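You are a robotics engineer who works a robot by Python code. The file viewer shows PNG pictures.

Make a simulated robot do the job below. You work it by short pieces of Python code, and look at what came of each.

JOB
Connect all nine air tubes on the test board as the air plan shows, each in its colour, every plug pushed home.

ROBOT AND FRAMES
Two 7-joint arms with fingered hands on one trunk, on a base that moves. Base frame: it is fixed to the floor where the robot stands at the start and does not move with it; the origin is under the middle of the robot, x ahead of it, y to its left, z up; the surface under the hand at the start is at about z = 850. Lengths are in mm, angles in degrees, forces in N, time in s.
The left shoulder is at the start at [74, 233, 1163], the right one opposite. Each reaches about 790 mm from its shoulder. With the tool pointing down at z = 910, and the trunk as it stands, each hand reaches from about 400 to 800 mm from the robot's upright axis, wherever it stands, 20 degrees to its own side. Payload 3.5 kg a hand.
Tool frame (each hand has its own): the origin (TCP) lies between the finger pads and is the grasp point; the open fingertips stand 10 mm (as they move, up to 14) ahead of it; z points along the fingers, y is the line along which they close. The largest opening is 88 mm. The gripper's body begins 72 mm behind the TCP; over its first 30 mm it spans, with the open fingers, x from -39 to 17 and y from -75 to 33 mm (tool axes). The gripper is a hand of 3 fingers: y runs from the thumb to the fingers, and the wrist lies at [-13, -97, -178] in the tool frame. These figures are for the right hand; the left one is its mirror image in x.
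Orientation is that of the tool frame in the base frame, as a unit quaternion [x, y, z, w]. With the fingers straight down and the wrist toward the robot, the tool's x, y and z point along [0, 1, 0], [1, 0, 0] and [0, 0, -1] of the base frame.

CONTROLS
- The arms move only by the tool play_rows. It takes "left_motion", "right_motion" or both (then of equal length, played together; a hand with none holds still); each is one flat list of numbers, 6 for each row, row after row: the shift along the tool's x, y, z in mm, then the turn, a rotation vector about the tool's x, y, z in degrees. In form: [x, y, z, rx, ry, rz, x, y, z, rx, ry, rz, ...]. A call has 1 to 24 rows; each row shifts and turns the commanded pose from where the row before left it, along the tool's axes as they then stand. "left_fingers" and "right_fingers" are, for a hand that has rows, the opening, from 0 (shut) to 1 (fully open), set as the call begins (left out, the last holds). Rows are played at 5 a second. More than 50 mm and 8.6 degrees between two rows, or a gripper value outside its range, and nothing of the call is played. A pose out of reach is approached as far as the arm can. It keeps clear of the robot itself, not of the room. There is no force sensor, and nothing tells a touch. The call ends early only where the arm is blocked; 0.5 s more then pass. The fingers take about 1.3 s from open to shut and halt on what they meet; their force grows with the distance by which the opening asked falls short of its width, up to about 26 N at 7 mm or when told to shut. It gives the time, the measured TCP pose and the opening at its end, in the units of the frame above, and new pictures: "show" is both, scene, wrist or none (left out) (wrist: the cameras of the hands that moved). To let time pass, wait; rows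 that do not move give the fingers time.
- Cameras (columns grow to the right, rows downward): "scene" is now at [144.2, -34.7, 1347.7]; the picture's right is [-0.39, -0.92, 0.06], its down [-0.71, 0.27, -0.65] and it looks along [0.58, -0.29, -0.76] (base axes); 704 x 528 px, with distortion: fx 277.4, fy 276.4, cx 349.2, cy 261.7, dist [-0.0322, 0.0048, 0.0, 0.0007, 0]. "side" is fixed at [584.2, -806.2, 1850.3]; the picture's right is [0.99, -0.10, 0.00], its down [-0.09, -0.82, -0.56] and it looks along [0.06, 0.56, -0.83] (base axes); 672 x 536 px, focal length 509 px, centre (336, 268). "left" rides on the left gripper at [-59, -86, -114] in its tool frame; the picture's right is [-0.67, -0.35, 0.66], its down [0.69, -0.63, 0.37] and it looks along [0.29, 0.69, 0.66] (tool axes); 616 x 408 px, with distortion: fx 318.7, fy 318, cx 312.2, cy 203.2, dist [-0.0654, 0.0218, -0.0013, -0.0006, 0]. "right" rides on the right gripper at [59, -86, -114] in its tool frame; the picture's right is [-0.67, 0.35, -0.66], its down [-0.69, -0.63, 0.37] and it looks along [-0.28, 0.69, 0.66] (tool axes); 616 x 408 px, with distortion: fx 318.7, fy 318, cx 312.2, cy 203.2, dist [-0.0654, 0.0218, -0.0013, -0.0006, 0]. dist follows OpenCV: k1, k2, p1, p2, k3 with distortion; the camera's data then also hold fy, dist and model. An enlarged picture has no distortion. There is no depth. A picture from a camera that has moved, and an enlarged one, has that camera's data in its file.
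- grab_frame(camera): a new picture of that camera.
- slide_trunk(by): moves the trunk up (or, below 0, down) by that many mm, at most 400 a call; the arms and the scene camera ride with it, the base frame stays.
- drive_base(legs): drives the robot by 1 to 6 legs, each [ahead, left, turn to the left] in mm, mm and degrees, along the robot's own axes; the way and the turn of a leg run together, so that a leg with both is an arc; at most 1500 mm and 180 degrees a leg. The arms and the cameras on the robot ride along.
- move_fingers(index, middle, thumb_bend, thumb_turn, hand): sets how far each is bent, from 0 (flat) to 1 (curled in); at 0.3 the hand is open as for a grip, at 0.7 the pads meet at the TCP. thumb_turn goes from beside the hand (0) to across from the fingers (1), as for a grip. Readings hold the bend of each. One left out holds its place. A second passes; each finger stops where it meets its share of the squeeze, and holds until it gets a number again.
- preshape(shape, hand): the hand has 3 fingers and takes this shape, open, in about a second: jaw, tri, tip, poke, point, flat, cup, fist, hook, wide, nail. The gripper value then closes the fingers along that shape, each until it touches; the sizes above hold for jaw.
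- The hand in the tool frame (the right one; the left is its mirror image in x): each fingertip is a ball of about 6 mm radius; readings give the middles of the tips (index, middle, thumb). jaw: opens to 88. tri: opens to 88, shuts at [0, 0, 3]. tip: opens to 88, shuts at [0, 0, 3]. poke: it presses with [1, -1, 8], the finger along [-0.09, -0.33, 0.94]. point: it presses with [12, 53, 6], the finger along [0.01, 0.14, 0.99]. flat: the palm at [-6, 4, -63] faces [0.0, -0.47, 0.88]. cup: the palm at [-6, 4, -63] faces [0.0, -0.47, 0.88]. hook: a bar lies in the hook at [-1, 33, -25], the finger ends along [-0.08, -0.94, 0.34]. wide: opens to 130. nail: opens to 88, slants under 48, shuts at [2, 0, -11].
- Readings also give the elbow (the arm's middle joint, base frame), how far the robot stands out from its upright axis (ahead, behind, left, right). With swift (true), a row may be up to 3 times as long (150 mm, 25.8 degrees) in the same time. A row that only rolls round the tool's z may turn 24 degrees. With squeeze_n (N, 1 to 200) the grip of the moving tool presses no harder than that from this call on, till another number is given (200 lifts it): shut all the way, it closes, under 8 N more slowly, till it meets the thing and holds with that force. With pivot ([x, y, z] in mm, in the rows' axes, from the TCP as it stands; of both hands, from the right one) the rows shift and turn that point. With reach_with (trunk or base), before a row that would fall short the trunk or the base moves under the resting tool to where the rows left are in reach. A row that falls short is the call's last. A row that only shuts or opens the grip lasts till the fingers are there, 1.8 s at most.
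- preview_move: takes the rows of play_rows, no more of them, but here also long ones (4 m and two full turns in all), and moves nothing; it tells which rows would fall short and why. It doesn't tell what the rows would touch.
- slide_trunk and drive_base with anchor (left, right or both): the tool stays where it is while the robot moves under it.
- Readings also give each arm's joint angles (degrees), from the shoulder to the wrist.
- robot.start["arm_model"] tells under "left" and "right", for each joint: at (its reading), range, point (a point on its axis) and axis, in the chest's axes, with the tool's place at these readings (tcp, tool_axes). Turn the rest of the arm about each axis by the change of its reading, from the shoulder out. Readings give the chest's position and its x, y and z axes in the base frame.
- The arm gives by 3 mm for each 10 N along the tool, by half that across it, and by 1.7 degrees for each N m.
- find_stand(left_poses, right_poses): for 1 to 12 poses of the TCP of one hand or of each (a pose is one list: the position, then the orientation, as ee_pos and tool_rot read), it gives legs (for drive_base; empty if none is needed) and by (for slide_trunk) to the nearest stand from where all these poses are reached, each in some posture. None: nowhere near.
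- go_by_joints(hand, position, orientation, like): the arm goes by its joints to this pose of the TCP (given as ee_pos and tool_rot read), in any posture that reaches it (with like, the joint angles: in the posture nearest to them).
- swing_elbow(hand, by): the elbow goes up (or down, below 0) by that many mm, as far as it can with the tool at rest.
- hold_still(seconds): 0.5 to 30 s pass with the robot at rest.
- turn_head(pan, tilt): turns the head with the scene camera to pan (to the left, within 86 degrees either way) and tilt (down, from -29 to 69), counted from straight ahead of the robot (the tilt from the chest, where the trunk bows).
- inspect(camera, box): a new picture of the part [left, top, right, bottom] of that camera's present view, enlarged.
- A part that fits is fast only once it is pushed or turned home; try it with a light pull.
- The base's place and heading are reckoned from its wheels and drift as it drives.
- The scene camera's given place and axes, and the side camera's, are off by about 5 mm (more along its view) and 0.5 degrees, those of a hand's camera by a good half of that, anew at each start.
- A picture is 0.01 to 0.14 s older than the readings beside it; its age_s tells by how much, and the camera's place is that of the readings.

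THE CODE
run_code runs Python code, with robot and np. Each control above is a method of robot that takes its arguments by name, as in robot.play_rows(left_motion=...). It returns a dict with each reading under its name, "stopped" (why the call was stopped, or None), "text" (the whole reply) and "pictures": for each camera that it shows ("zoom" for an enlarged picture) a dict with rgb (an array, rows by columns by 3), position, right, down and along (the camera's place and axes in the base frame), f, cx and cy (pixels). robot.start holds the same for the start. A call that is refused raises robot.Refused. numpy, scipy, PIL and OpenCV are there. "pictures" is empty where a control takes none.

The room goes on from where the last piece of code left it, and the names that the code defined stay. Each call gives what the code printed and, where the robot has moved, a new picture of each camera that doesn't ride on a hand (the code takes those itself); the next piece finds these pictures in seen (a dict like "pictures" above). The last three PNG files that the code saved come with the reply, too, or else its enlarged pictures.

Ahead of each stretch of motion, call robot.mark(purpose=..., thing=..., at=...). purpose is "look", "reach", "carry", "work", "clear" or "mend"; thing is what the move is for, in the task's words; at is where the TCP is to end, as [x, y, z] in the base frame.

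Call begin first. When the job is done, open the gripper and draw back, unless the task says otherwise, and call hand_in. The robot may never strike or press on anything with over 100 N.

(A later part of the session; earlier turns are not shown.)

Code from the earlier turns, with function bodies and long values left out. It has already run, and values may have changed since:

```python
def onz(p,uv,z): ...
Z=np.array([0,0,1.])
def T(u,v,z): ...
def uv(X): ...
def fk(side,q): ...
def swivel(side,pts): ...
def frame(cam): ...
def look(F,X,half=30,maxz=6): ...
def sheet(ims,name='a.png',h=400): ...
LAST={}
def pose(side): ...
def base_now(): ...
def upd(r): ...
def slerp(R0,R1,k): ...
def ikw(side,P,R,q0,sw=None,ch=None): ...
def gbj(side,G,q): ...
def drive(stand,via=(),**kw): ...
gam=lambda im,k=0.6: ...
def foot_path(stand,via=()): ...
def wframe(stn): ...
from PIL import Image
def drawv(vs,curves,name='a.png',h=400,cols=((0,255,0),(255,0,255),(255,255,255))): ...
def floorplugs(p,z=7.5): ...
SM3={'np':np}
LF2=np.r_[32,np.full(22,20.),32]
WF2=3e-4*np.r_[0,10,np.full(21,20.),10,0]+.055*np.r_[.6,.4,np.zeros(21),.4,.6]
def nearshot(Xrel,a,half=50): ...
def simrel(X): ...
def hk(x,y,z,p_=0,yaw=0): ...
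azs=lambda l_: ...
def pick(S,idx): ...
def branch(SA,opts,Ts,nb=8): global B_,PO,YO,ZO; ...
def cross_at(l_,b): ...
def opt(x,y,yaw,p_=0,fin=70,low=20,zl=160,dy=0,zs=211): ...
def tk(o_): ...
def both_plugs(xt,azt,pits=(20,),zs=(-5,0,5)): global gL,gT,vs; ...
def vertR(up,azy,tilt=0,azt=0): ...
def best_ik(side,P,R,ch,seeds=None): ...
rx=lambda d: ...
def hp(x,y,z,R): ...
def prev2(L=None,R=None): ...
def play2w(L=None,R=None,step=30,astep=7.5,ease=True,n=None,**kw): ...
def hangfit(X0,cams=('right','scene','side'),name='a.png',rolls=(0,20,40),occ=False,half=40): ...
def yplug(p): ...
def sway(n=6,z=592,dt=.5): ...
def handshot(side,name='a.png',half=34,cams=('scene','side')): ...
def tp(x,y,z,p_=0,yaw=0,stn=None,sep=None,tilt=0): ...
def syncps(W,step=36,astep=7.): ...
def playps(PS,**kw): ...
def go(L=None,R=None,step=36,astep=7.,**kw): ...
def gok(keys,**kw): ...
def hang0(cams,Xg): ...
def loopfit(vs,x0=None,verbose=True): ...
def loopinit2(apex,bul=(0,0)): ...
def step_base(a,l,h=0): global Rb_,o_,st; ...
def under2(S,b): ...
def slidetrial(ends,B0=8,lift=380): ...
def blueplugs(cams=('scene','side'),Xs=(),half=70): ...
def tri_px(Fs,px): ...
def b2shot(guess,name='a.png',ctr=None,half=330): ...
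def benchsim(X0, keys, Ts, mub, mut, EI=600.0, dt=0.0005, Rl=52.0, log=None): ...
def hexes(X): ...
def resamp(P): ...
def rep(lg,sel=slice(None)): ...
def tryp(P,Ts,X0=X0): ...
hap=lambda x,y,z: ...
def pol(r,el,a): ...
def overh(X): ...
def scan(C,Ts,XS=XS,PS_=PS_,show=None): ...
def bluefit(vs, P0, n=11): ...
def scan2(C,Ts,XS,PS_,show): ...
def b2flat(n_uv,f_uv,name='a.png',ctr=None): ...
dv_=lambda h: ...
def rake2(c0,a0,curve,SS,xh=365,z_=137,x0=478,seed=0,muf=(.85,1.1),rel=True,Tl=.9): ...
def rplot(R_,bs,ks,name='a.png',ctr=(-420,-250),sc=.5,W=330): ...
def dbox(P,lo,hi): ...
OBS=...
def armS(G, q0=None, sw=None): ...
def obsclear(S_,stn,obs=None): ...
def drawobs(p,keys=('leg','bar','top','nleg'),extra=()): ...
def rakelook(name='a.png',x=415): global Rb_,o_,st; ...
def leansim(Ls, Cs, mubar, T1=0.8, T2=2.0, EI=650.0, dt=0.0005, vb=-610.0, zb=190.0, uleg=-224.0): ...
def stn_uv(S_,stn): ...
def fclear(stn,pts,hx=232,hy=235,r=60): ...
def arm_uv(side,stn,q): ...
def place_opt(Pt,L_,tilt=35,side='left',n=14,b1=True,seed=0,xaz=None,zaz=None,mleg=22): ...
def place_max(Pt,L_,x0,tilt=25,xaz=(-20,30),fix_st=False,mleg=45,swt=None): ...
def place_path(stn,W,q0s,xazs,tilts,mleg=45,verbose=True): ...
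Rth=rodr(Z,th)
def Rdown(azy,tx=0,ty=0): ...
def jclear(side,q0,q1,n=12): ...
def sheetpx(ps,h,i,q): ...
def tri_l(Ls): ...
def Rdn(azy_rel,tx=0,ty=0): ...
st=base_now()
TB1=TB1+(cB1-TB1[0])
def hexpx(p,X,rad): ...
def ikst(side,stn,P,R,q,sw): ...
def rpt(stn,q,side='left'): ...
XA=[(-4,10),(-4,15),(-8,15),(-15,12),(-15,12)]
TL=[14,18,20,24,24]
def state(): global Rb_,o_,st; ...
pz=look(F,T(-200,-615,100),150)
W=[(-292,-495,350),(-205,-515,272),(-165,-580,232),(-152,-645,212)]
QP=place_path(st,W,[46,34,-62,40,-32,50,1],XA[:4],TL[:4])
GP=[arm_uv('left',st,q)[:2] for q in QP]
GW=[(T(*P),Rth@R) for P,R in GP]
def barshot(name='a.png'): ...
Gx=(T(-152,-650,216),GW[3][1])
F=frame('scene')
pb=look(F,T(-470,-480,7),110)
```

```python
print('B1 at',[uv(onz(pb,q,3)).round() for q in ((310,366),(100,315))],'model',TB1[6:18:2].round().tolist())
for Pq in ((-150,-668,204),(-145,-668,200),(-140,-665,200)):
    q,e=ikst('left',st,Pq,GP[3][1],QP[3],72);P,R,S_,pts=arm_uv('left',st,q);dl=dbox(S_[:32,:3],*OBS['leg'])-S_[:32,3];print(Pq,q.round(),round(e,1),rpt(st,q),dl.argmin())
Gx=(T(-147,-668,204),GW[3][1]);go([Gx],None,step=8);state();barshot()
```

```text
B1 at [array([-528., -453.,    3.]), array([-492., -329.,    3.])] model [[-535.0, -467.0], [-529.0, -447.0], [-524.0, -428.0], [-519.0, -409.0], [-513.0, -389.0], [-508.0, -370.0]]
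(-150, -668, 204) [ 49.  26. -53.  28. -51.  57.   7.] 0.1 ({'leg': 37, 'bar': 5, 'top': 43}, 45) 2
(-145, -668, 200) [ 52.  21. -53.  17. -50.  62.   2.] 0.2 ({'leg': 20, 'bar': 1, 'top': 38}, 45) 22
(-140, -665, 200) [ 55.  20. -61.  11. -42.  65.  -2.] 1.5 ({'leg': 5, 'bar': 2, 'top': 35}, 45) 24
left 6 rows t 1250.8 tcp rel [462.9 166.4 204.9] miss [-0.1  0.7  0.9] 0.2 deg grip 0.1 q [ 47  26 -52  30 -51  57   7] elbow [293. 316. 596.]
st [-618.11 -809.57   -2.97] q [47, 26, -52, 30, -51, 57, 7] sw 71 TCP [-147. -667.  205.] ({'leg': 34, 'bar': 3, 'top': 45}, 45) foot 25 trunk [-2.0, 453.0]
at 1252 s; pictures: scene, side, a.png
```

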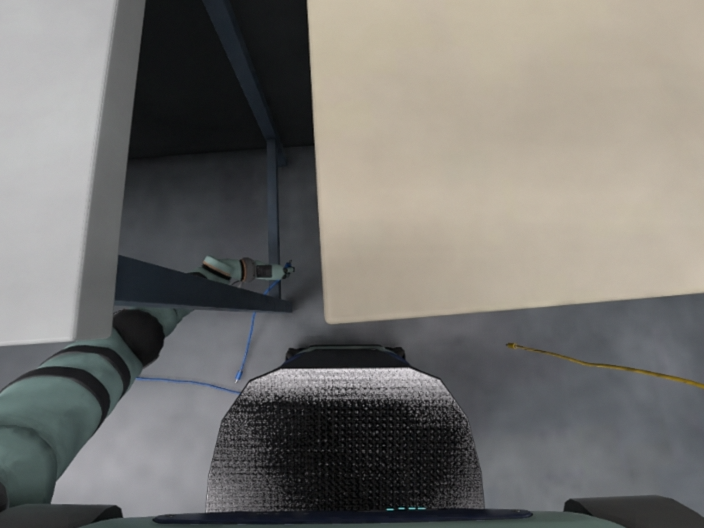

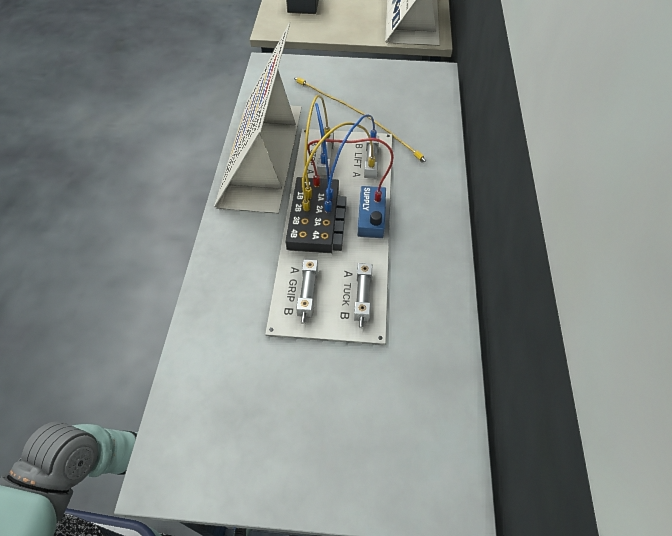

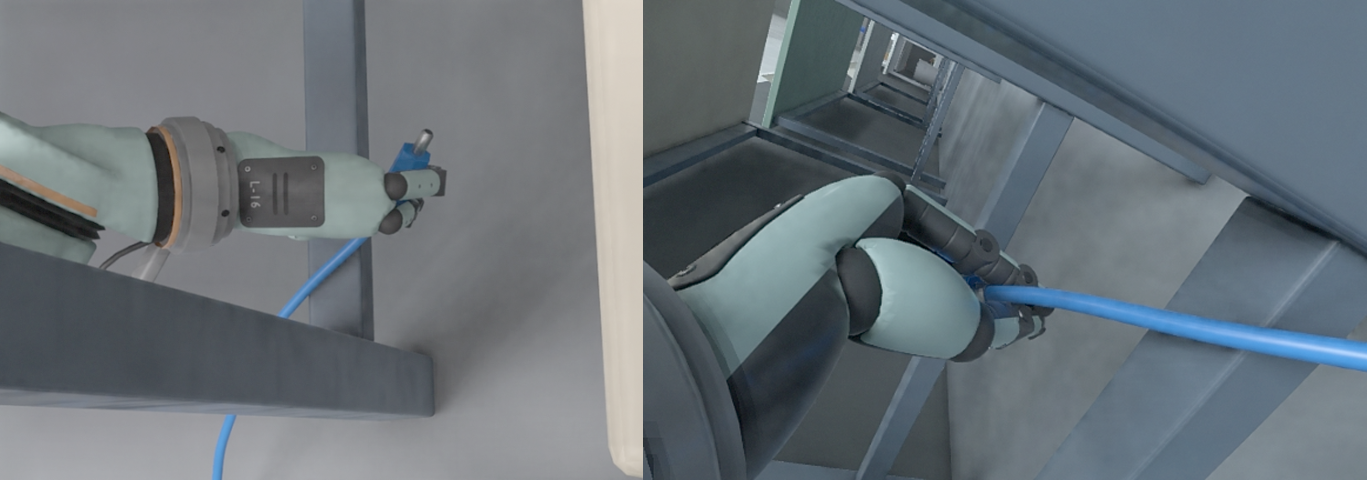

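```python
F=frame('scene');vs=[frame('left'),look(F,T(-190,-620,190),110),look(F,T(-380,-520,60),150)]
Ph,Rh=pose('left');Xup=Ph+Rh@[22,0,-42];Xlo=T(-470,-453,8)
cb=bluefit(vs,[Xlo,T(-370,-500,40),T(-280,-560,130),T(-205,-609,196),Ph+Rh@[-4,0,-17],Xup]);CB2=np.array([uv(x) for x in cb]);print(CB2[::4].round().astype(int).tolist())
drawv(vs,[cb])
def leansim2(X0,path,Ts,mubar,EI=650.,dt=5e-4,vb=-609.,zb=190.,uleg=-231.,pinnode=22):
    # path: (K,3) of the pinned node; a row of nan lets go
    B=len(mubar);X=np.repeat(X0[None],B,0).astype(float) if X0.ndim==2 else X0.copy();kb=np.ones((B,1))*np.reshape(EI,(-1,1))/np.r_[10,np.full(21,20.),10];m=np.maximum(WF2/9810,1.2e-6)[:,None];v=X*0;sF=X*0;rad=np.r_[6.,7.5,np.full(21,3.),7.5,6]
    sC=np.zeros((3,B,3));bi=np.arange(B);tt=np.linspace(0,1,21)[:-1];J=np.repeat(np.arange(24),20);TT=np.tile(tt,24);RR=np.where((J==0)|(J==23),8.,3.);RR[(J==1)&(TT<.15)]=5.5;RR[(J==22)&(TT>.85)]=5.5
    def fr(s,vr,n,N,mu):
        s=s+vr*dt;s=s-n*(s*n).sum(-1,keepdims=True);f=-.25*s;a=np.linalg.norm(f,axis=-1)+1e-12;k=np.minimum(1,mu*N/a)[...,None];return s*k,f*k
    def dist(P,o):
        if o==0: return (P-[0,vb-1,zb-1])*[0,1,1]
        if o==1: return (P-[0,vb-28,zb-1])*[0,1,1]
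        return (P-[uleg-1,vb+3,0])*[1,1,0]
    idx=[None]*3;out=[];it=0
    for k,T_ in enumerate(Ts):
      n_=int(T_/dt)
      for i in range(n_):
        f=SM3['rodF'](X,LF2,kb,1.);f[...,2]-=WF2
        N=np.maximum(0,(rad-X[...,2])*.15-v[...,2]*4e-4)*(X[...,2]<rad);f[...,2]+=N;sF,ft=fr(sF,v,Z,N,1.);f+=ft
        if not np.isnan(path[k+1]).any(): f[:,pinnode]+=.2*(path[k]+(path[k+1]-path[k])*i/n_-X[:,pinnode])
        if it%8==0:
            P=X[:,J]*(1-TT)[:,None]+X[:,J+1]*TT[:,None]
            for o in range(3): idx[o]=(np.linalg.norm(dist(P,o),axis=-1)-RR).argmin(1)
        NN=[]
        for o in range(3):
            j=J[idx[o]];t=TT[idx[o]][:,None];P=X[bi,j]*(1-t)+X[bi,j+1]*t;vp=v[bi,j]*(1-t)+v[bi,j+1]*t;d=dist(P,o);ds=np.linalg.norm(d,axis=-1)+1e-9;nn=d/ds[:,None]
            pen=RR[idx[o]]+1-ds;Nc=np.maximum(0,pen*.15-(vp*nn).sum(1)*3e-4)*(pen>0);sC[o],ft=fr(sC[o],vp,nn,Nc,mubar);Fo=nn*Nc[:,None]+ft;f[bi,j]+=Fo*(1-t);f[bi,j+1]+=Fo*t;NN.append((P,Nc))
        lap=np.concatenate([v[:,1:2]-v[:,:1],v[:,2:]-2*v[:,1:-1]+v[:,:-2],v[:,-2:-1]-v[:,-1:]],1);v=(v+dt*(f+1.5e-4*lap)/m)/(1+dt*4);X=X+v*dt;it+=1
      out.append((X.copy(),NN[0]))
    return out
off=Rth.T@Rh@[-4,0,-17];nn_=np.full(3,np.nan)
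Xi=resamp([(-474,-463,8),(-400,-480,25),(-310,-512,90),(-230,-548,180),np.array([-166,-581,232])+off,np.array([-140,-590,285])])
path=np.array([np.array(p,float)+off for p in ((-166,-581,232),(-166,-581,232),(-158,-612,232),(-151,-650,216),(-151,-650,216),(-147,-667,205),(-147,-667,205))]+[nn_])
mub=np.array([.2,.3,.45,.6,.8,1.]);o=leansim2(Xi,path,[.8,.5,.6,.4,.5,.4,1.8],mub)
for b in range(6):
    print(mub[b],*['| c%s N%.2f mid%s'%(o[k][1][0][b].round().astype(int).tolist(),o[k][1][1][b],o[k][0][b][13].round().astype(int).tolist()) for k in (3,5)],'|| after release up',hexes(o[6][0])[1][b].round(),'low',hexes(o[6][0])[0][b].round())
print('real mid',resamp(CB2[::6])[13].round())
```

```text
blue [[-470, -453, -841], [-425, -469, -837], [-384, -486, -820], [-347, -503, -795], [-314, -521, -765], [-282, -536, -733], [-251, -555, -703], [-220, -580, -676], [-194, -613, -654], [-168, -646, -632], [-136, -656, -600]] len 477
[[-470, -453, 8], [-440, -464, 10], [-411, -475, 17], [-384, -486, 29], [-359, -497, 45], [-336, -509, 64], [-314, -521, 84], [-293, -531, 105], [-272, -542, 127], [-251, -555, 146], [-230, -571, 165], [-211, -590, 181], [-194, -613, 195], [-177, -636, 210], [-158, -653, 227], [-136, -656, 250]]
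0.2 | c[-190, -607, 191] N0.07 mid[-255, -559, 104] | c[-193, -608, 191] N0.12 mid[-257, -556, 121] || after release up [ -12. -607.    7.] low [-467. -469.    7.]
0.3 | c[-190, -607, 191] N0.07 mid[-255, -559, 104] | c[-192, -608, 191] N0.12 mid[-257, -556, 121] || after release up [ -11. -610.    7.] low [-466. -469.    7.]
0.45 | c[-190, -607, 191] N0.08 mid[-255, -559, 104] | c[-191, -608, 191] N0.14 mid[-256, -555, 120] || after release up [ -11. -615.    7.] low [-465. -468.    7.]
0.6 | c[-190, -607, 191] N0.08 mid[-255, -559, 104] | c[-191, -608, 191] N0.13 mid[-256, -555, 120] || after release up [-109. -664.  202.] low [-467. -465.    6.]
0.8 | c[-190, -607, 191] N0.08 mid[-255, -559, 104] | c[-191, -608, 191] N0.15 mid[-255, -554, 119] || after release up [-107. -665.  193.] low [-467. -465.    6.]
1.0 | c[-190, -607, 191] N0.08 mid[-255, -559, 104] | c[-191, -608, 191] N0.15 mid[-255, -554, 119] || after release up [-103. -661.  189.] low [-467. -466.    6.]
real mid [-269. -543.  129.]
at 1255 s; pictures: a.png
```

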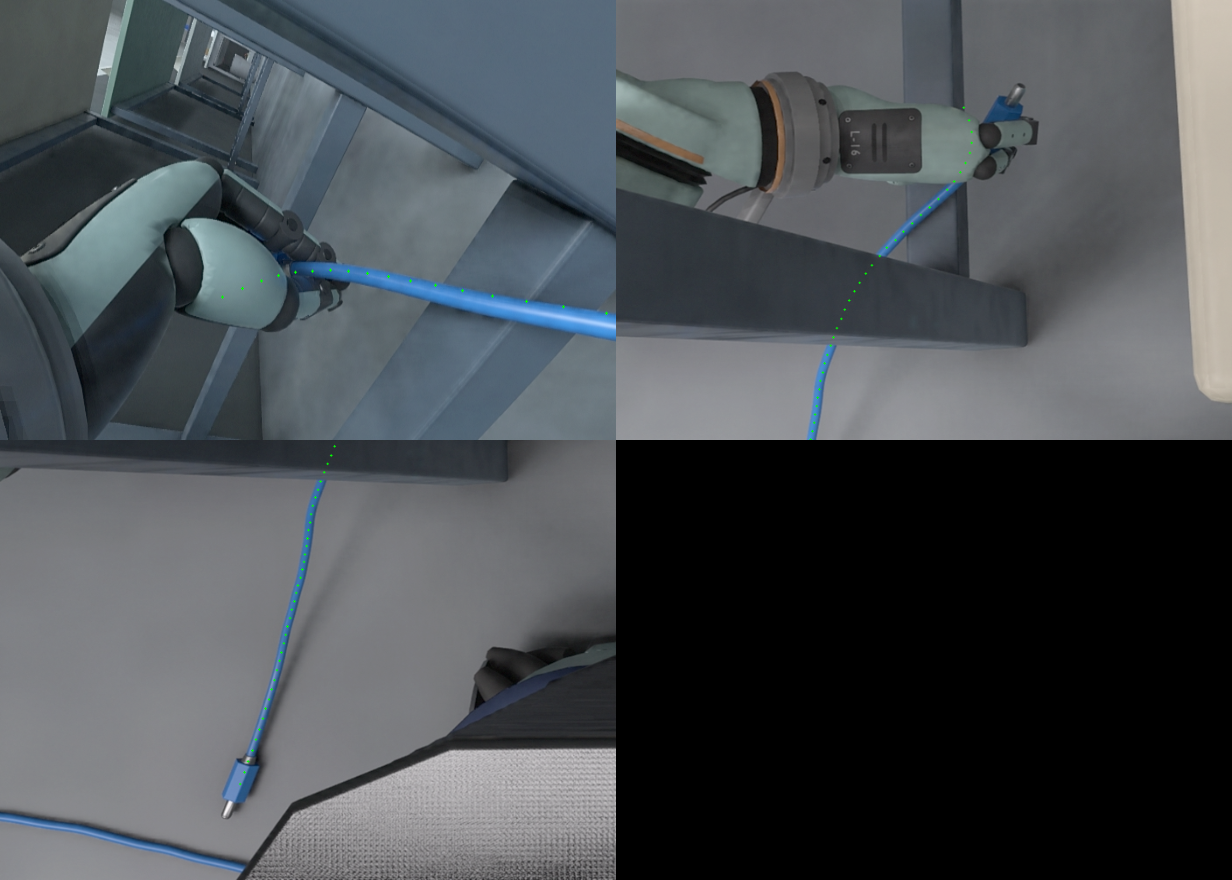

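```python
def leanscan(Lset,Hset,mus=(.25,.32),Tr=2.):
    C=[(L_,H_,m_) for L_ in Lset for H_ in Hset for m_ in mus];X0=[];P=[]
    for L_,H_,m_ in C:
        L_=np.array(L_,float);V0=np.array([-166,-581,250])+off;d=V0[:2]-L_;D=np.linalg.norm(d);ch=np.hypot(D,V0[2]-8);sag=np.sqrt(max(437-ch,4)*ch*3/8);t=np.r_[d/D*D,V0[2]-8]/ch;nrm=np.cross(t,np.cross(t,Z));nrm/=np.linalg.norm(nrm)
        pts=[np.r_[L_,8]+t*ch*f+nrm*sag*4*f*(1-f) for f in (0,.2,.4,.6,.8,1)];pts=[np.r_[p[:2],max(p[2],6)] for p in pts];pts.append(pts[-1]+(pts[-1]-pts[-2])/np.linalg.norm(pts[-1]-pts[-2])*45);Xi=resamp(pts);X0.append(Xi)
        H_=np.array(H_,float);P.append([Xi[22],V0,np.array([(H_[0]-166)/2,-625,250])+off,H_+[0,0,22]+off,H_+off,H_+off,nn_])
    o=leansim2(np.array(X0),np.array(P).transpose(1,0,2),[.7,.5,.6,.4,.4,Tr],np.array([c[2] for c in C]))
    for i in range(0,len(C),len(mus)):
        X=o[5][0][i];t=X[1]-X[0]
        print(C[i][:2],'c',o[4][1][0][i][0].round(),'low',hexes(o[4][0])[0][i][:2].round(),'->',[hexes(o[5][0])[1][b].round().astype(int).tolist() for b in range(i,i+len(mus))],'low',hexes(o[5][0])[0][i].round(),'tilt %.0f az %.0f'%(np.degrees(np.arcsin(t[2]/32)),np.degrees(np.arctan2(-t[1],-t[0]))))
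    return o
o=leanscan([(-425,-455),(-405,-462),(-425,-425),(-400,-435),(-445,-410),(-380,-440)],[(-147,-667,205),(-165,-692,212),(-135,-690,222)])
```

```text
((-425, -455), (-147, -667, 205)) c -175.0 low [-425. -455.] -> [[17, -621, 7], [18, -621, 7]] low [-426. -461.    7.] tilt -1 az 173
((-425, -455), (-165, -692, 212)) c -202.0 low [-425. -454.] -> [[19, -619, 7], [-142, -707, 169]] low [-425. -456.    7.] tilt -1 az 172
((-425, -455), (-135, -690, 222)) c -188.0 low [-415. -460.] -> [[38, -611, 7], [-103, -695, 185]] low [-416. -462.    7.] tilt -1 az 167
((-405, -462), (-147, -667, 205)) c -163.0 low [-406. -466.] -> [[37, -619, 7], [33, -626, 7]] low [-407. -470.    7.] tilt -1 az 178
((-405, -462), (-165, -692, 212)) c -188.0 low [-404. -460.] -> [[-132, -699, 204], [-143, -712, 170]] low [-405. -461.    6.] tilt 2 az 168
((-405, -462), (-135, -690, 222)) c -179.0 low [-405. -461.] -> [[46, -615, 7], [-96, -692, 198]] low [-405. -463.    7.] tilt -1 az 169
((-425, -425), (-147, -667, 205)) c -186.0 low [-425. -425.] -> [[11, -620, 7], [12, -620, 7]] low [-426. -430.    7.] tilt -1 az 163
((-425, -425), (-165, -692, 212)) c -212.0 low [-422. -428.] -> [[-138, -702, 179], [-146, -707, 167]] low [-421. -426.    6.] tilt 3 az 155
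((-425, -425), (-135, -690, 222)) c -185.0 low [-401. -443.] -> [[42, -619, 7], [-112, -703, 169]] low [-401. -444.    7.] tilt -1 az 165
((-400, -435), (-147, -667, 205)) c -168.0 low [-401. -437.] -> [[32, -625, 7], [28, -632, 7]] low [-402. -442.    7.] tilt -1 az 170
((-400, -435), (-165, -692, 212)) c -194.0 low [-399. -433.] -> [[-132, -701, 197], [-149, -714, 167]] low [-399. -432.    6.] tilt 2 az 158
((-400, -435), (-135, -690, 222)) c -184.0 low [-396. -438.] -> [[46, -617, 7], [-112, -704, 171]] low [-396. -440.    7.] tilt -1 az 164
((-445, -410), (-147, -667, 205)) c -189.0 low [-429. -422.] -> [[2, -626, 7], [5, -622, 7]] low [-431. -426.    7.] tilt -1 az 161
((-445, -410), (-165, -692, 212)) c -214.0 low [-423. -428.] -> [[-141, -703, 174], [-148, -708, 167]] low [-422. -426.    6.] tilt 4 az 156
((-445, -410), (-135, -690, 222)) c -185.0 low [-401. -442.] -> [[42, -618, 7], [-111, -703, 171]] low [-401. -444.    7.] tilt -1 az 165
((-380, -440), (-147, -667, 205)) c -157.0 low [-382. -445.] -> [[46, -634, 7], [41, -640, 7]] low [-383. -448.    7.] tilt -1 az 173
((-380, -440), (-165, -692, 212)) c -180.0 low [-380. -439.] -> [[-146, -712, 180], [-150, -717, 167]] low [-381. -439.    6.] tilt 3 az 163
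((-380, -440), (-135, -690, 222)) c -172.0 low [-379. -437.] -> [[59, -619, 7], [-112, -706, 186]] low [-380. -441.    7.] tilt -1 az 168
at 1255 s; pictures: none, as the robot has not moved
```

```python
xq=np.r_[st,47,26,-52,30,-51,57,7]
OBS['leg']=((-268,-2000,0),(-231,-605,700))
for Pt in ((-165,-692,212),(-175,-705,225),(-165,-715,240),(-185,-695,215),(-150,-720,250)):
    print(Pt)
    x=place_max(np.array(Pt,float),np.array([-422.,-428.]),xq,tilt=42,xaz=(-15,45),fix_st=True,mleg=30)
    x=place_max(np.array(Pt,float),np.array([-422.,-428.]),xq,tilt=42,xaz=(-15,45),fix_st=False,mleg=30)
```

```text
(-165, -692, 212)
  stand [-618. -810.   -3.] q [53, 28, -71, 34, -36, 53, 13] P [-165. -692.  212.] x az -5 z [ 0.14 -0.32 -0.94] leg 29(19) top 37 foot 25 sw 89
  stand [-620. -800.   -9.] q [45, 26, -49, 25, -46, 67, 10] P [-165. -692.  212.] x az 4 z [ 0.1  -0.42 -0.9 ] leg 28(2) top 27 foot 19 sw 70
(-175, -705, 225)
  stand [-618. -810.   -3.] q [57, 29, -84, 34, -25, 60, 6] P [-175. -705.  225.] x az -10 z [ 0.09 -0.39 -0.91] leg 27(19) top 31 foot 25 sw 101
  stand [-614. -802.   -6.] q [48, 28, -56, 34, -52, 64, 11] P [-175. -705.  225.] x az -8 z [ 0.08 -0.43 -0.9 ] leg 29(7) top 30 foot 19 sw 75
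(-165, -715, 240)
  stand [-618. -810.   -3.] q [56, 31, -75, 41, -37, 57, 3] P [-165. -715.  240.] x az -17 z [ 0.18 -0.43 -0.88] leg 29(19) top 30 foot 25 sw 92
  stand [-615. -805.   -4.] q [49, 29, -57, 39, -54, 64, 3] P [-165. -715.  240.] x az -14 z [ 0.19 -0.47 -0.86] leg 29(19) top 33 foot 22 sw 75
(-185, -695, 215)
  stand [-618. -810.   -3.] q [56, 28, -81, 32, -31, 58, 20] P [-185. -695.  215.] x az -5 z [-0.03 -0.32 -0.95] leg 27(19) top 32 foot 25 sw 99
  stand [-622. -800.   -8.] q [47, 28, -56, 30, -51, 66, 20] P [-185. -695.  215.] x az -4 z [-0.04 -0.38 -0.92] leg 28(12) top 27 foot 19 sw 76
(-150, -720, 250)
  stand [-618. -810.   -3.] q [51, 30, -62, 41, -46, 60, -2] P [-150. -720.  250.] x az -14 z [ 0.27 -0.48 -0.83] leg 29(19) top 38 foot 25 sw 79
  stand [-614. -805.   -4.] q [48, 27, -53, 35, -50, 69, -13] P [-150. -720.  250.] x az -11 z [ 0.34 -0.56 -0.76] leg 29(0) top 37 foot 21 sw 71
at 1255 s; pictures: none, as the robot has not moved
```

```python
Xr=resamp(CB2[::6]);Hs=[(-175,-705,220),(-190,-705,215),(-185,-725,225),(-165,-730,230),(-195,-740,225),(-175,-750,235)];mus=[.2,.25,.3,.5]
P=np.array([[Xr[22],Xr[22],(Xr[22]+np.array(H_)+off)/2+[0,0,8],np.array(H_,float)+off,np.array(H_,float)+off,nn_] for H_ in Hs for m_ in mus]).transpose(1,0,2)
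o=leansim2(Xr,P,[.3,.5,.5,.4,2.5],np.tile(mus,len(Hs)))
for i,H_ in enumerate(Hs):
    b=i*4;X=o[4][0][b+2];t=X[1]-X[0]
    print(H_,'c',o[3][1][0][b][0].round(),'low',hexes(o[3][0])[0][b:b+4,:2].round().astype(int).tolist(),'->',[hexes(o[4][0])[1][k].round().astype(int).tolist() for k in range(b,b+4)],'low',hexes(o[4][0])[0][b+2].round(),'tilt %.0f az %.0f'%(np.degrees(np.arcsin(t[2]/32)),np.degrees(np.arctan2(-t[1],-t[0]))))
for Pt in Hs[2:]: x=place_max(np.array(Pt,float),np.array([-440.,-470.]),xq,tilt=42,xaz=(-15,45),fix_st=True,mleg=30,swt=85)
```

```text
(-175, -705, 220) c -226.0 low [[-452, -463], [-452, -463], [-452, -463], [-449, -463]] -> [[-137, -697, 174], [-142, -702, 167], [-148, -708, 162], [-145, -710, 150]] low [-451. -460.    8.] tilt 10 az 166
(-190, -705, 215) c -227.0 low [[-456, -460], [-456, -460], [-456, -460], [-457, -459]] -> [[-9, -616, 7], [-154, -701, 171], [-157, -706, 167], [-158, -711, 155]] low [-456. -457.    7.] tilt 7 az 166
(-185, -725, 225) c -227.0 low [[-433, -471], [-433, -470], [-433, -470], [-433, -470]] -> [[-153, -722, 143], [-154, -723, 135], [-155, -723, 132], [-156, -724, 126]] low [-432. -468.   10.] tilt 22 az 167
(-165, -730, 230) c -226.0 low [[-421, -477], [-421, -477], [-421, -476], [-422, -475]] -> [[-129, -720, 122], [-134, -721, 120], [-133, -718, 111], [-143, -722, 111]] low [-422. -475.   12.] tilt 32 az 158
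(-195, -740, 225) c -227.0 low [[-419, -475], [-419, -475], [-419, -475], [-419, -474]] -> [[-142, -722, 104], [-152, -727, 104], [-157, -729, 107], [-168, -733, 109]] low [-419. -473.   12.] tilt 32 az 163
(-175, -750, 235) c -226.0 low [[-402, -484], [-402, -484], [-402, -484], [-402, -483]] -> [[-138, -724, 85], [-139, -725, 86], [-141, -726, 88], [-154, -732, 89]] low [-403. -483.   14.] tilt 39 az 158
  stand [-618. -810.   -3.] q [57, 28, -80, 37, -35, 58, 11] P [-183. -721.  228.] x az -14 z [ 0.06 -0.38 -0.92] leg 14(0) top 31 foot 25 sw 96
  stand [-618. -810.   -3.] q [58, 30, -80, 41, -35, 53, -2] P [-164. -728.  232.] x az -24 z [ 0.23 -0.41 -0.88] leg 16(19) top 27 foot 25 sw 96
  stand [-618. -810.   -3.] q [59, 28, -83, 38, -36, 56, 18] P [-191. -733.  230.] x az -16 z [-0.01 -0.36 -0.93] leg 1(0) top 27 foot 25 sw 98
  stand [-618. -810.   -3.] q [58, 29, -77, 43, -45, 54, 6] P [-172. -746.  239.] x az -27 z [ 0.16 -0.41 -0.9 ] leg 6(19) top 27 foot 25 sw 92
at 1255 s; pictures: none, as the robot has not moved
```

```python
for swt in (70,90):
    x=place_max(np.array([-176,-707,221.]),np.array([-450.,-464.]),xq,tilt=42,xaz=(-15,45),fix_st=True,mleg=30,swt=swt)
    P,R,_,_=arm_uv('left',st,x[3:]);print([(sw,rpt(st,ikst('left',st,P,R,x[3:],sw)[0])[0]) for sw in (55,70,85,100)])
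    if swt==70: GF=(T(*P),Rth@R)
print(prev2([GF],None))
```

```text
stand [-618. -810.   -3.] q [51, 27, -61, 34, -52, 61, 12] P [-176. -706.  222.] x az -9 z [ 0.11 -0.39 -0.92] leg 23(19) top 40 foot 25 sw 78
[(55, {'leg': 19, 'bar': 36, 'top': 47}), (70, {'leg': 22, 'bar': 36, 'top': 43}), (85, {'leg': 24, 'bar': 36, 'top': 37}), (100, {'leg': 25, 'bar': 36, 'top': 32})]
  stand [-618. -810.   -3.] q [55, 28, -76, 35, -35, 58, 9] P [-176. -706.  222.] x az -11 z [ 0.1  -0.37 -0.92] leg 24(19) top 34 foot 25 sw 93
[(55, {'leg': 18, 'bar': 36, 'top': 47}), (70, {'leg': 21, 'bar': 36, 'top': 42}), (85, {'leg': 23, 'bar': 36, 'top': 37}), (100, {'leg': 25, 'bar': 36, 'top': 31})]
every row is in reach
at 1257 s; pictures: scene, side
```

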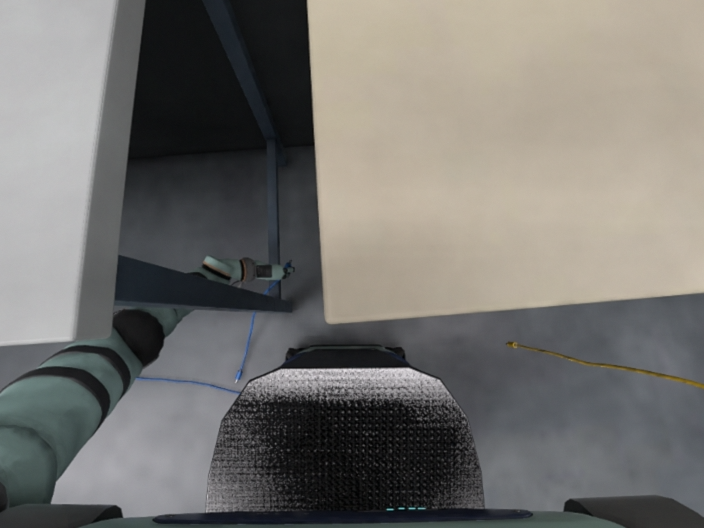

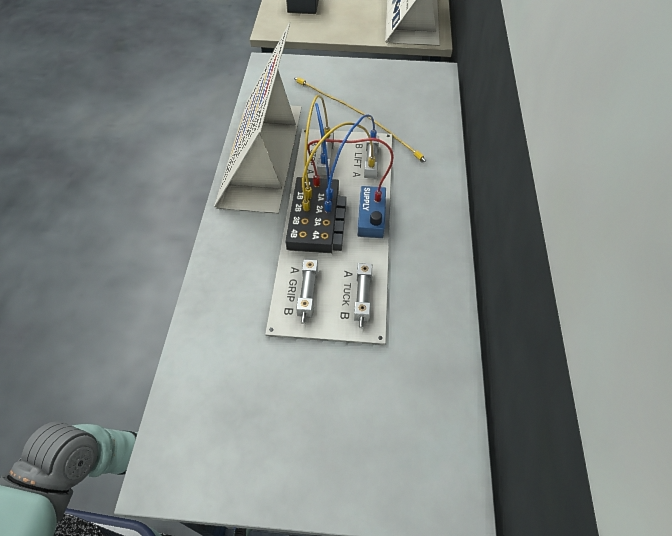

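```python
go([(T(-160,-685,219),slerp(pose('left')[1],GF[1],.5)),GF],None,step=9);state()
F=frame('scene');pz=look(F,T(-180,-660,200),120);pb=look(F,T(-440,-480,7),110);pl=floorplugs(pb)
sheet([gam(pz['rgb'],.55),gam(frame('left')['rgb'],.6)],'a.png',480);Image.fromarray(gam(pb['rgb'],.6)).save('b.png')
```

```text
left 9 rows t 1261.7 tcp rel [436.  127.4 221.7] miss [-0.4  0.8 -0.2] 0.5 deg grip 0.1 q [ 48  28 -58  38 -55  59  14] elbow [295. 322. 601.]
st [-618.11 -809.57   -2.97] q [48, 28, -58, 38, -55, 59, 14] sw 76 TCP [-176. -705.  222.] ({'leg': 15, 'bar': 30, 'top': 44}, 45) foot 25 trunk [-2.0, 453.0]
  plug rel [146. 367.   8.] uv [-453. -450.    8.] nose az 163
at 1263 s; pictures: scene, side, a.png, b.png
```

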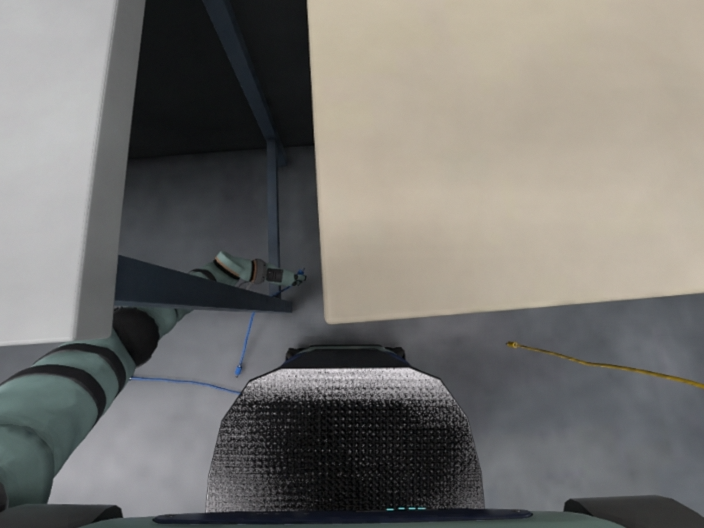

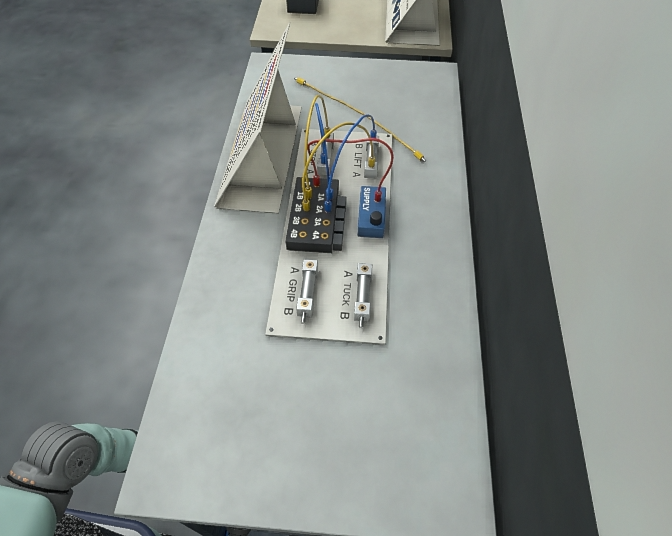

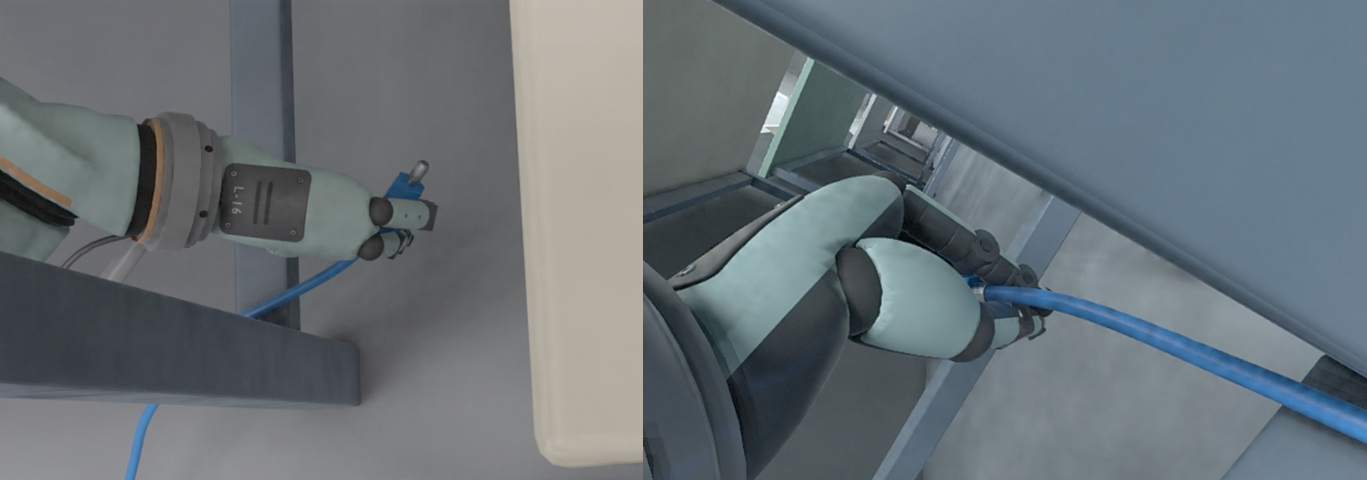

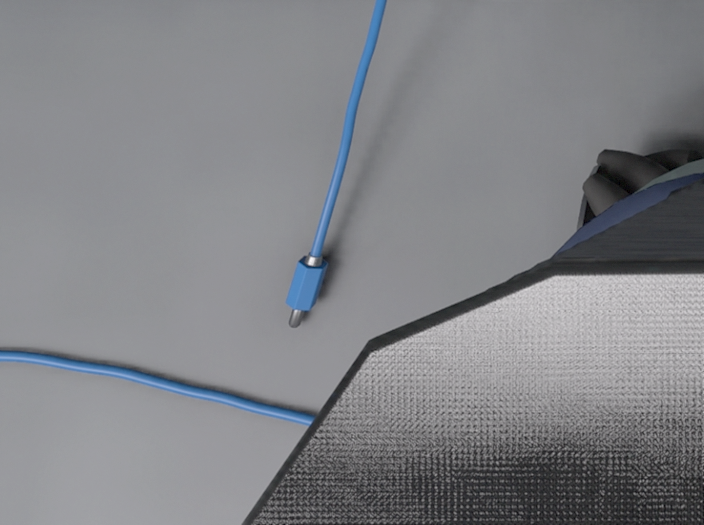

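```python
robot.mark(purpose='clear',thing='blue air tube, left leaning on the crossbar',at=[float(v) for v in T(-292,-470,380)])
r=upd(robot.play_rows(left_motion=[0.]*6,left_fingers=.42));r=upd(robot.hold_still(seconds=1.5));print(LAST['left_fingertips'])
F=frame('scene');pz=look(F,T(-180,-660,200),120);pb=look(F,T(-440,-480,7),110);pl=floorplugs(pb)
sheet([gam(pz['rgb'],.55),gam(frame('left')['rgb'],.6)],'a.png',480);Image.fromarray(gam(pb['rgb'],.6)).save('b.png')
```

```text
[[-7.7, 24.9, 3.8], [6.9, 24.8, 3.4], [0.1, -25.4, 2.1]]
  plug rel [135. 380.   8.] uv [-463. -437.    8.] nose az 169
at 1267 s; pictures: scene, side, a.png, b.png
```

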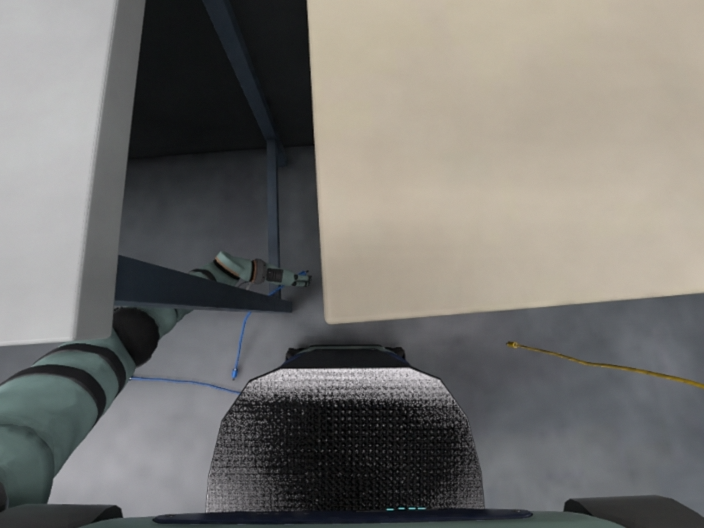

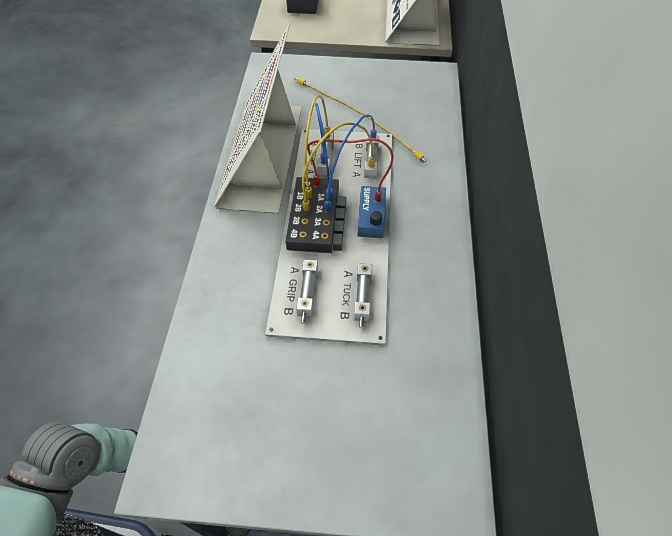

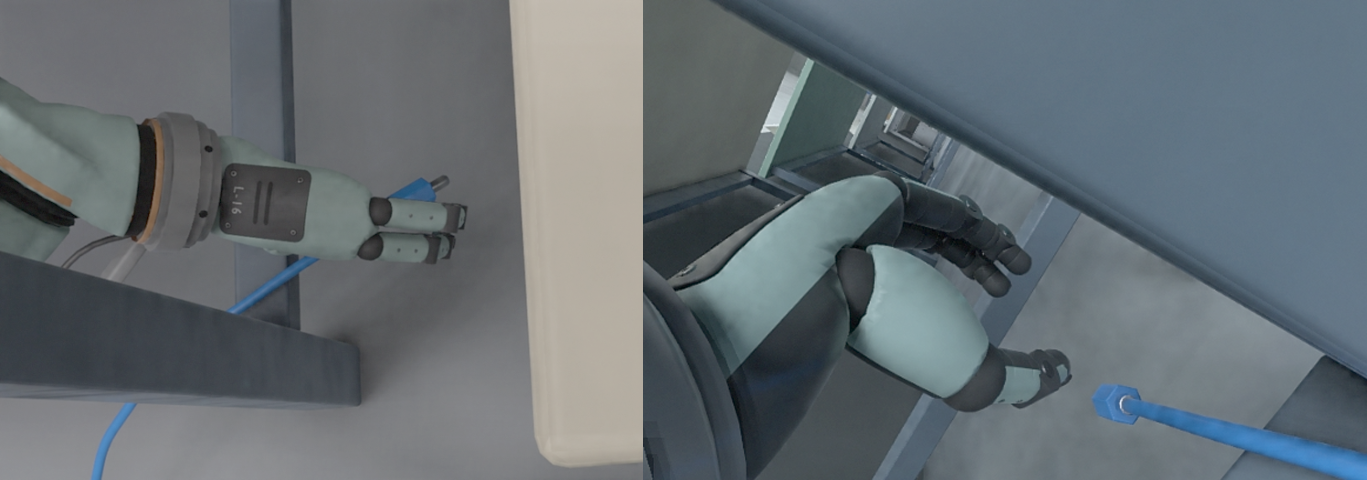

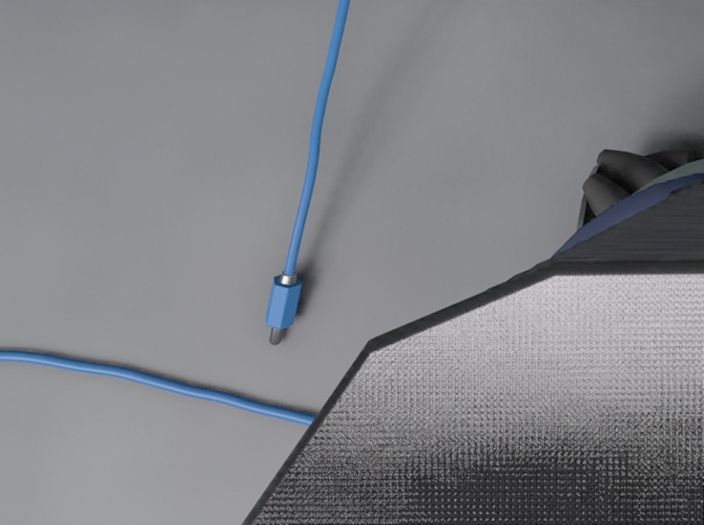

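```python
WB=[(T(-160,-675,240),slerp(pose('left')[1],GW[3][1],.6)),(T(-163,-590,258),GW[2][1]),(T(-205,-510,300),GW[1][1]),(T(-292,-490,380),GW[0][1])]
q=np.array(LAST['left_joint angles'],float)
for G in WB:
    q,e=ikst('left',st,uv(G[0]),Rth.T@G[1],q,80);print(rpt(st,q)[0],end=' ')
go(WB,None,step=22);state()
pass_=foot_path((-880,-800,-3));print(pass_)
drive((-880,-797,-3));state()
F=frame('scene');pb=look(F,T(-490,-480,7),110);pl=floorplugs(pb)
sheet([gam(pb['rgb'],.6),gam(frame('left')['rgb'],.7)],'a.png',480)
```

```text
{'leg': 35, 'bar': 40, 'top': 43} {'leg': 44, 'bar': 75, 'top': 49} {'leg': 64, 'bar': 144, 'top': 56} {'leg': 86, 'bar': 233, 'top': 86} left 20 rows t 1271.1 tcp rel [309.1 336.4 378.5] miss [ 0.   0.3 -1.5] 0.3 deg grip 36.6 q [ 24  80 -53  94 -51  54  28] elbow [213. 524. 779.]
st [-618.11 -809.57   -2.97] q [24, 80, -53, 94, -51, 54, 28] sw 107 TCP [-292. -490.  378.] ({'leg': 96, 'bar': 237, 'top': 40}, 45) foot 25 trunk [-2.0, 453.0]
[26]
t 1274.2 base [-869.58 -804.89   -2.97] L [-553.09 -478.3   378.  ] R [ -704.03 -1328.8    627.3 ]
st [-869.58 -804.89   -2.97] q [24, 80, -54, 94, -51, 55, 28] sw 107 TCP [-553. -478.  378.] ({'leg': 288, 'bar': 388, 'top': 270}, 229) foot 94 trunk [-2.0, 453.0]
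  plug rel [387. 389.   8.] uv [-463. -436.    8.] nose az 170
  plug rel [303. 300.   7.] uv [-552. -521.    7.] nose az -109
at 1276 s; pictures: scene, side, a.png
```

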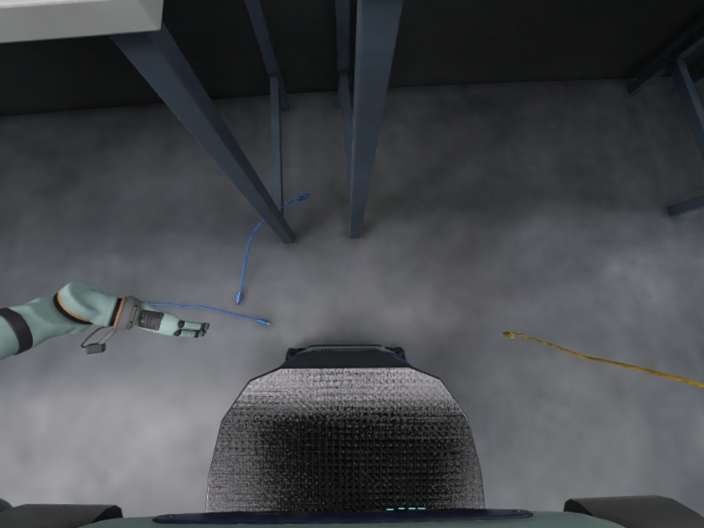

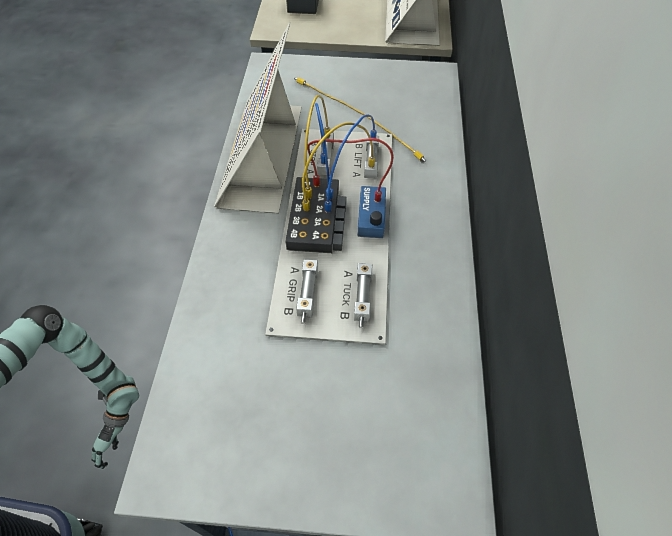

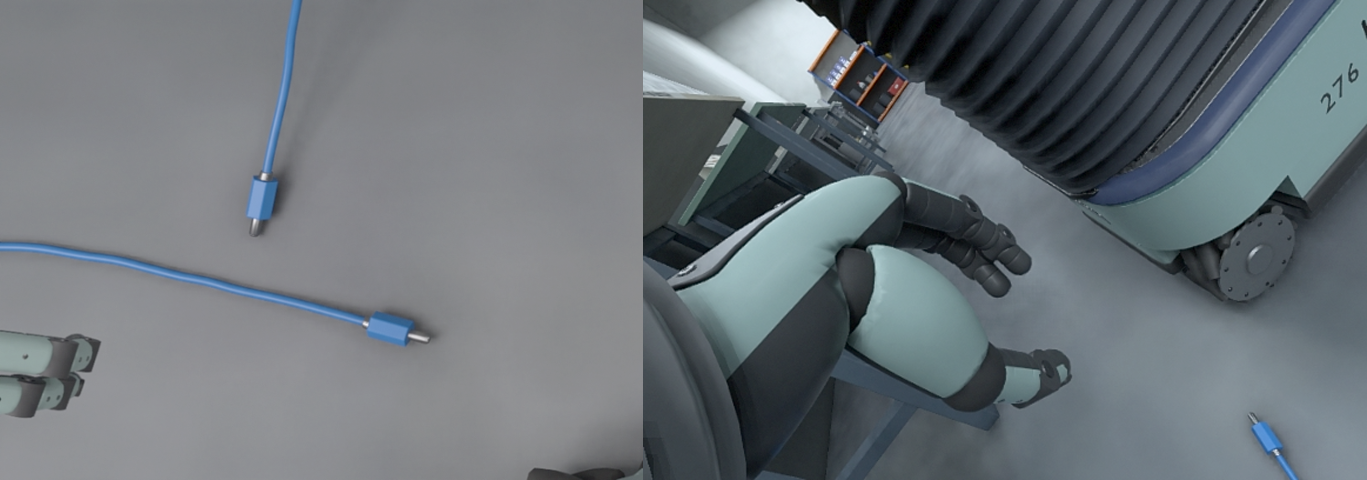

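```python
robot.mark(purpose='mend',thing='yellow air tube, forming the loop again',at=[float(v) for v in T(-465,-420,560)])
drive((-992,-565,0));st=base_now();o_,Rb_=wframe(st)
LD=vertR(False,-12);LU=vertR(True,12);RD=vertR(False,10)
q=np.array([35,12,-34,62,14,-46,42.])
for G in (hp(450,230,310,rx(-20)@LD),hp(470,350,410,rx(-62)@LD),hp(470,385,465,rx(-92)@LD),hp(485,300,525,rx(-148)@LD),hp(522,150,560,LU)):
    q=ikw('left',G[0],G[1],q,None);print(q.round(),round(swivel('left',fk('left',q)[2])))
GL=G;qL=q;print(jclear('left',LAST['left_joint angles'],qL,8).tolist())
Rp=[hp(370,-420,635,vertR(False,-12)),hp(515,-220,680,vertR(False,18)),hp(555,-70,830,vertR(False,30)),hp(535,-25,1055,vertR(False,34))];print(prev2(None,Rp))
```

```text
t 1279.3 base [-998.14 -557.71    0.43] L [-696.24 -215.93  378.6 ] R [ -799.49 -1075.59   627.6 ]
[ 18.  45. -31.  92.  36. -16.  31.] 61
[ 46.  70. -83.  63.  19.  75.  61.] 120
[ 46.  54. -82.  28.   1. 126.  67.] 120
[ 47.  39. -75.  40.   3. 152.  70.] 100
[ 55.  17. -72.  46.  14. 151.  71.] 78
[[303, 340, 382, 404, 318], [308, 278, 395, 414, 307], [326, 222, 423, 414, 292], [355, 179, 460, 409, 273], [391, 153, 499, 361, 253], [430, 142, 531, 324, 231], [467, 141, 553, 298, 210], [498, 146, 562, 277, 189], [522, 150, 557, 255, 170]]
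right hand would fall short: row 1, 2, 3, 4 (row 1: joint 1, 4 at its end (1 is at the shoulder); short by 144.0 mm and 13.0 degrees; another posture of the arm reaches the last pose; with reach_with the robot looks for a place from which the rows are in reach)
at 1280 s; pictures: scene, side
```

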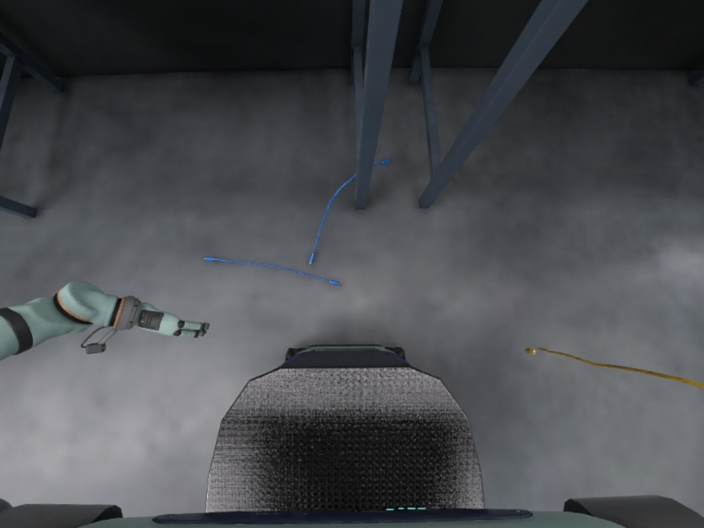

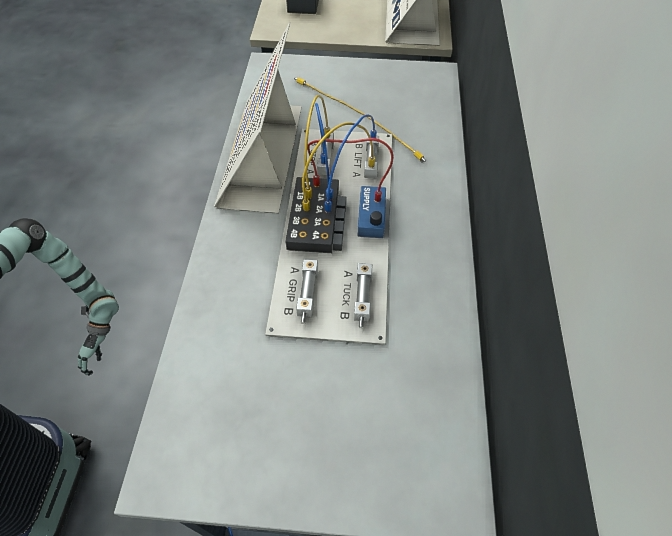

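```python
Rp=[hp(300,-590,625,vertR(False,-25)),hp(480,-500,630,vertR(False,-8)),hp(560,-250,690,vertR(False,18)),hp(560,-75,840,vertR(False,30)),hp(535,-25,1055,vertR(False,34))];t=prev2(None,Rp);print(t)
if t.startswith('every'):
    go(None,Rp,step=30);gbj('left',GL,qL);r=upd(robot.play_rows(left_motion=[0.]*6,left_fingers=.75));handshot('right','a.png',half=45)
```

```text
every row is in reach
SHORT None ['right hand out of reach, approached as far as the arm can: row 13 (row 13: joint 2 at its end (1 is at the shoulder); short by 9.0 mm and 0.0 degrees)']
right 42 rows t 1292.0 tcp rel [559.4 -67.3 865.4] miss [  20.9  -44.1 -192.6] 3.7 deg grip 0.2 q [-30 146  90 110 116 -75  68] elbow [ 365. -392. 1022.]
Traceback (most recent call last):
  File "code655", line 3, in <module>
    go(None,Rp,step=30);gbj('left',GL,qL);r=upd(robot.play_rows(left_motion=[0.]*6,left_fingers=.75));handshot('right','a.png',half=45)
                        ~~~^^^^^^^^^^^^^^
  File "code116", line 2, in gbj
    r=upd(robot.go_by_joints(hand=side,position=[float(v) for v in G[0]],orientation=[float(v) for v in Rot.from_matrix(G[1]).as_quat()],like=[float(v) for v in q]))
          ~~~~~~~~~~~~~~~~~~^^^^^^^^^^^^^^^^^^^^^^^^^^^^^^^^^^^^^^^^^^^^^^^^^^^^^^^^^^^^^^^^^^^^^^^^^^^^^^^^^^^^^^^^^^^^^^^^^^^^^^^^^^^^^^^^^^^^^^^^^^^^^^^^^^^^^^^^
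Refused: it found no way there; nothing moved
at 1292 s; pictures: scene, side
```

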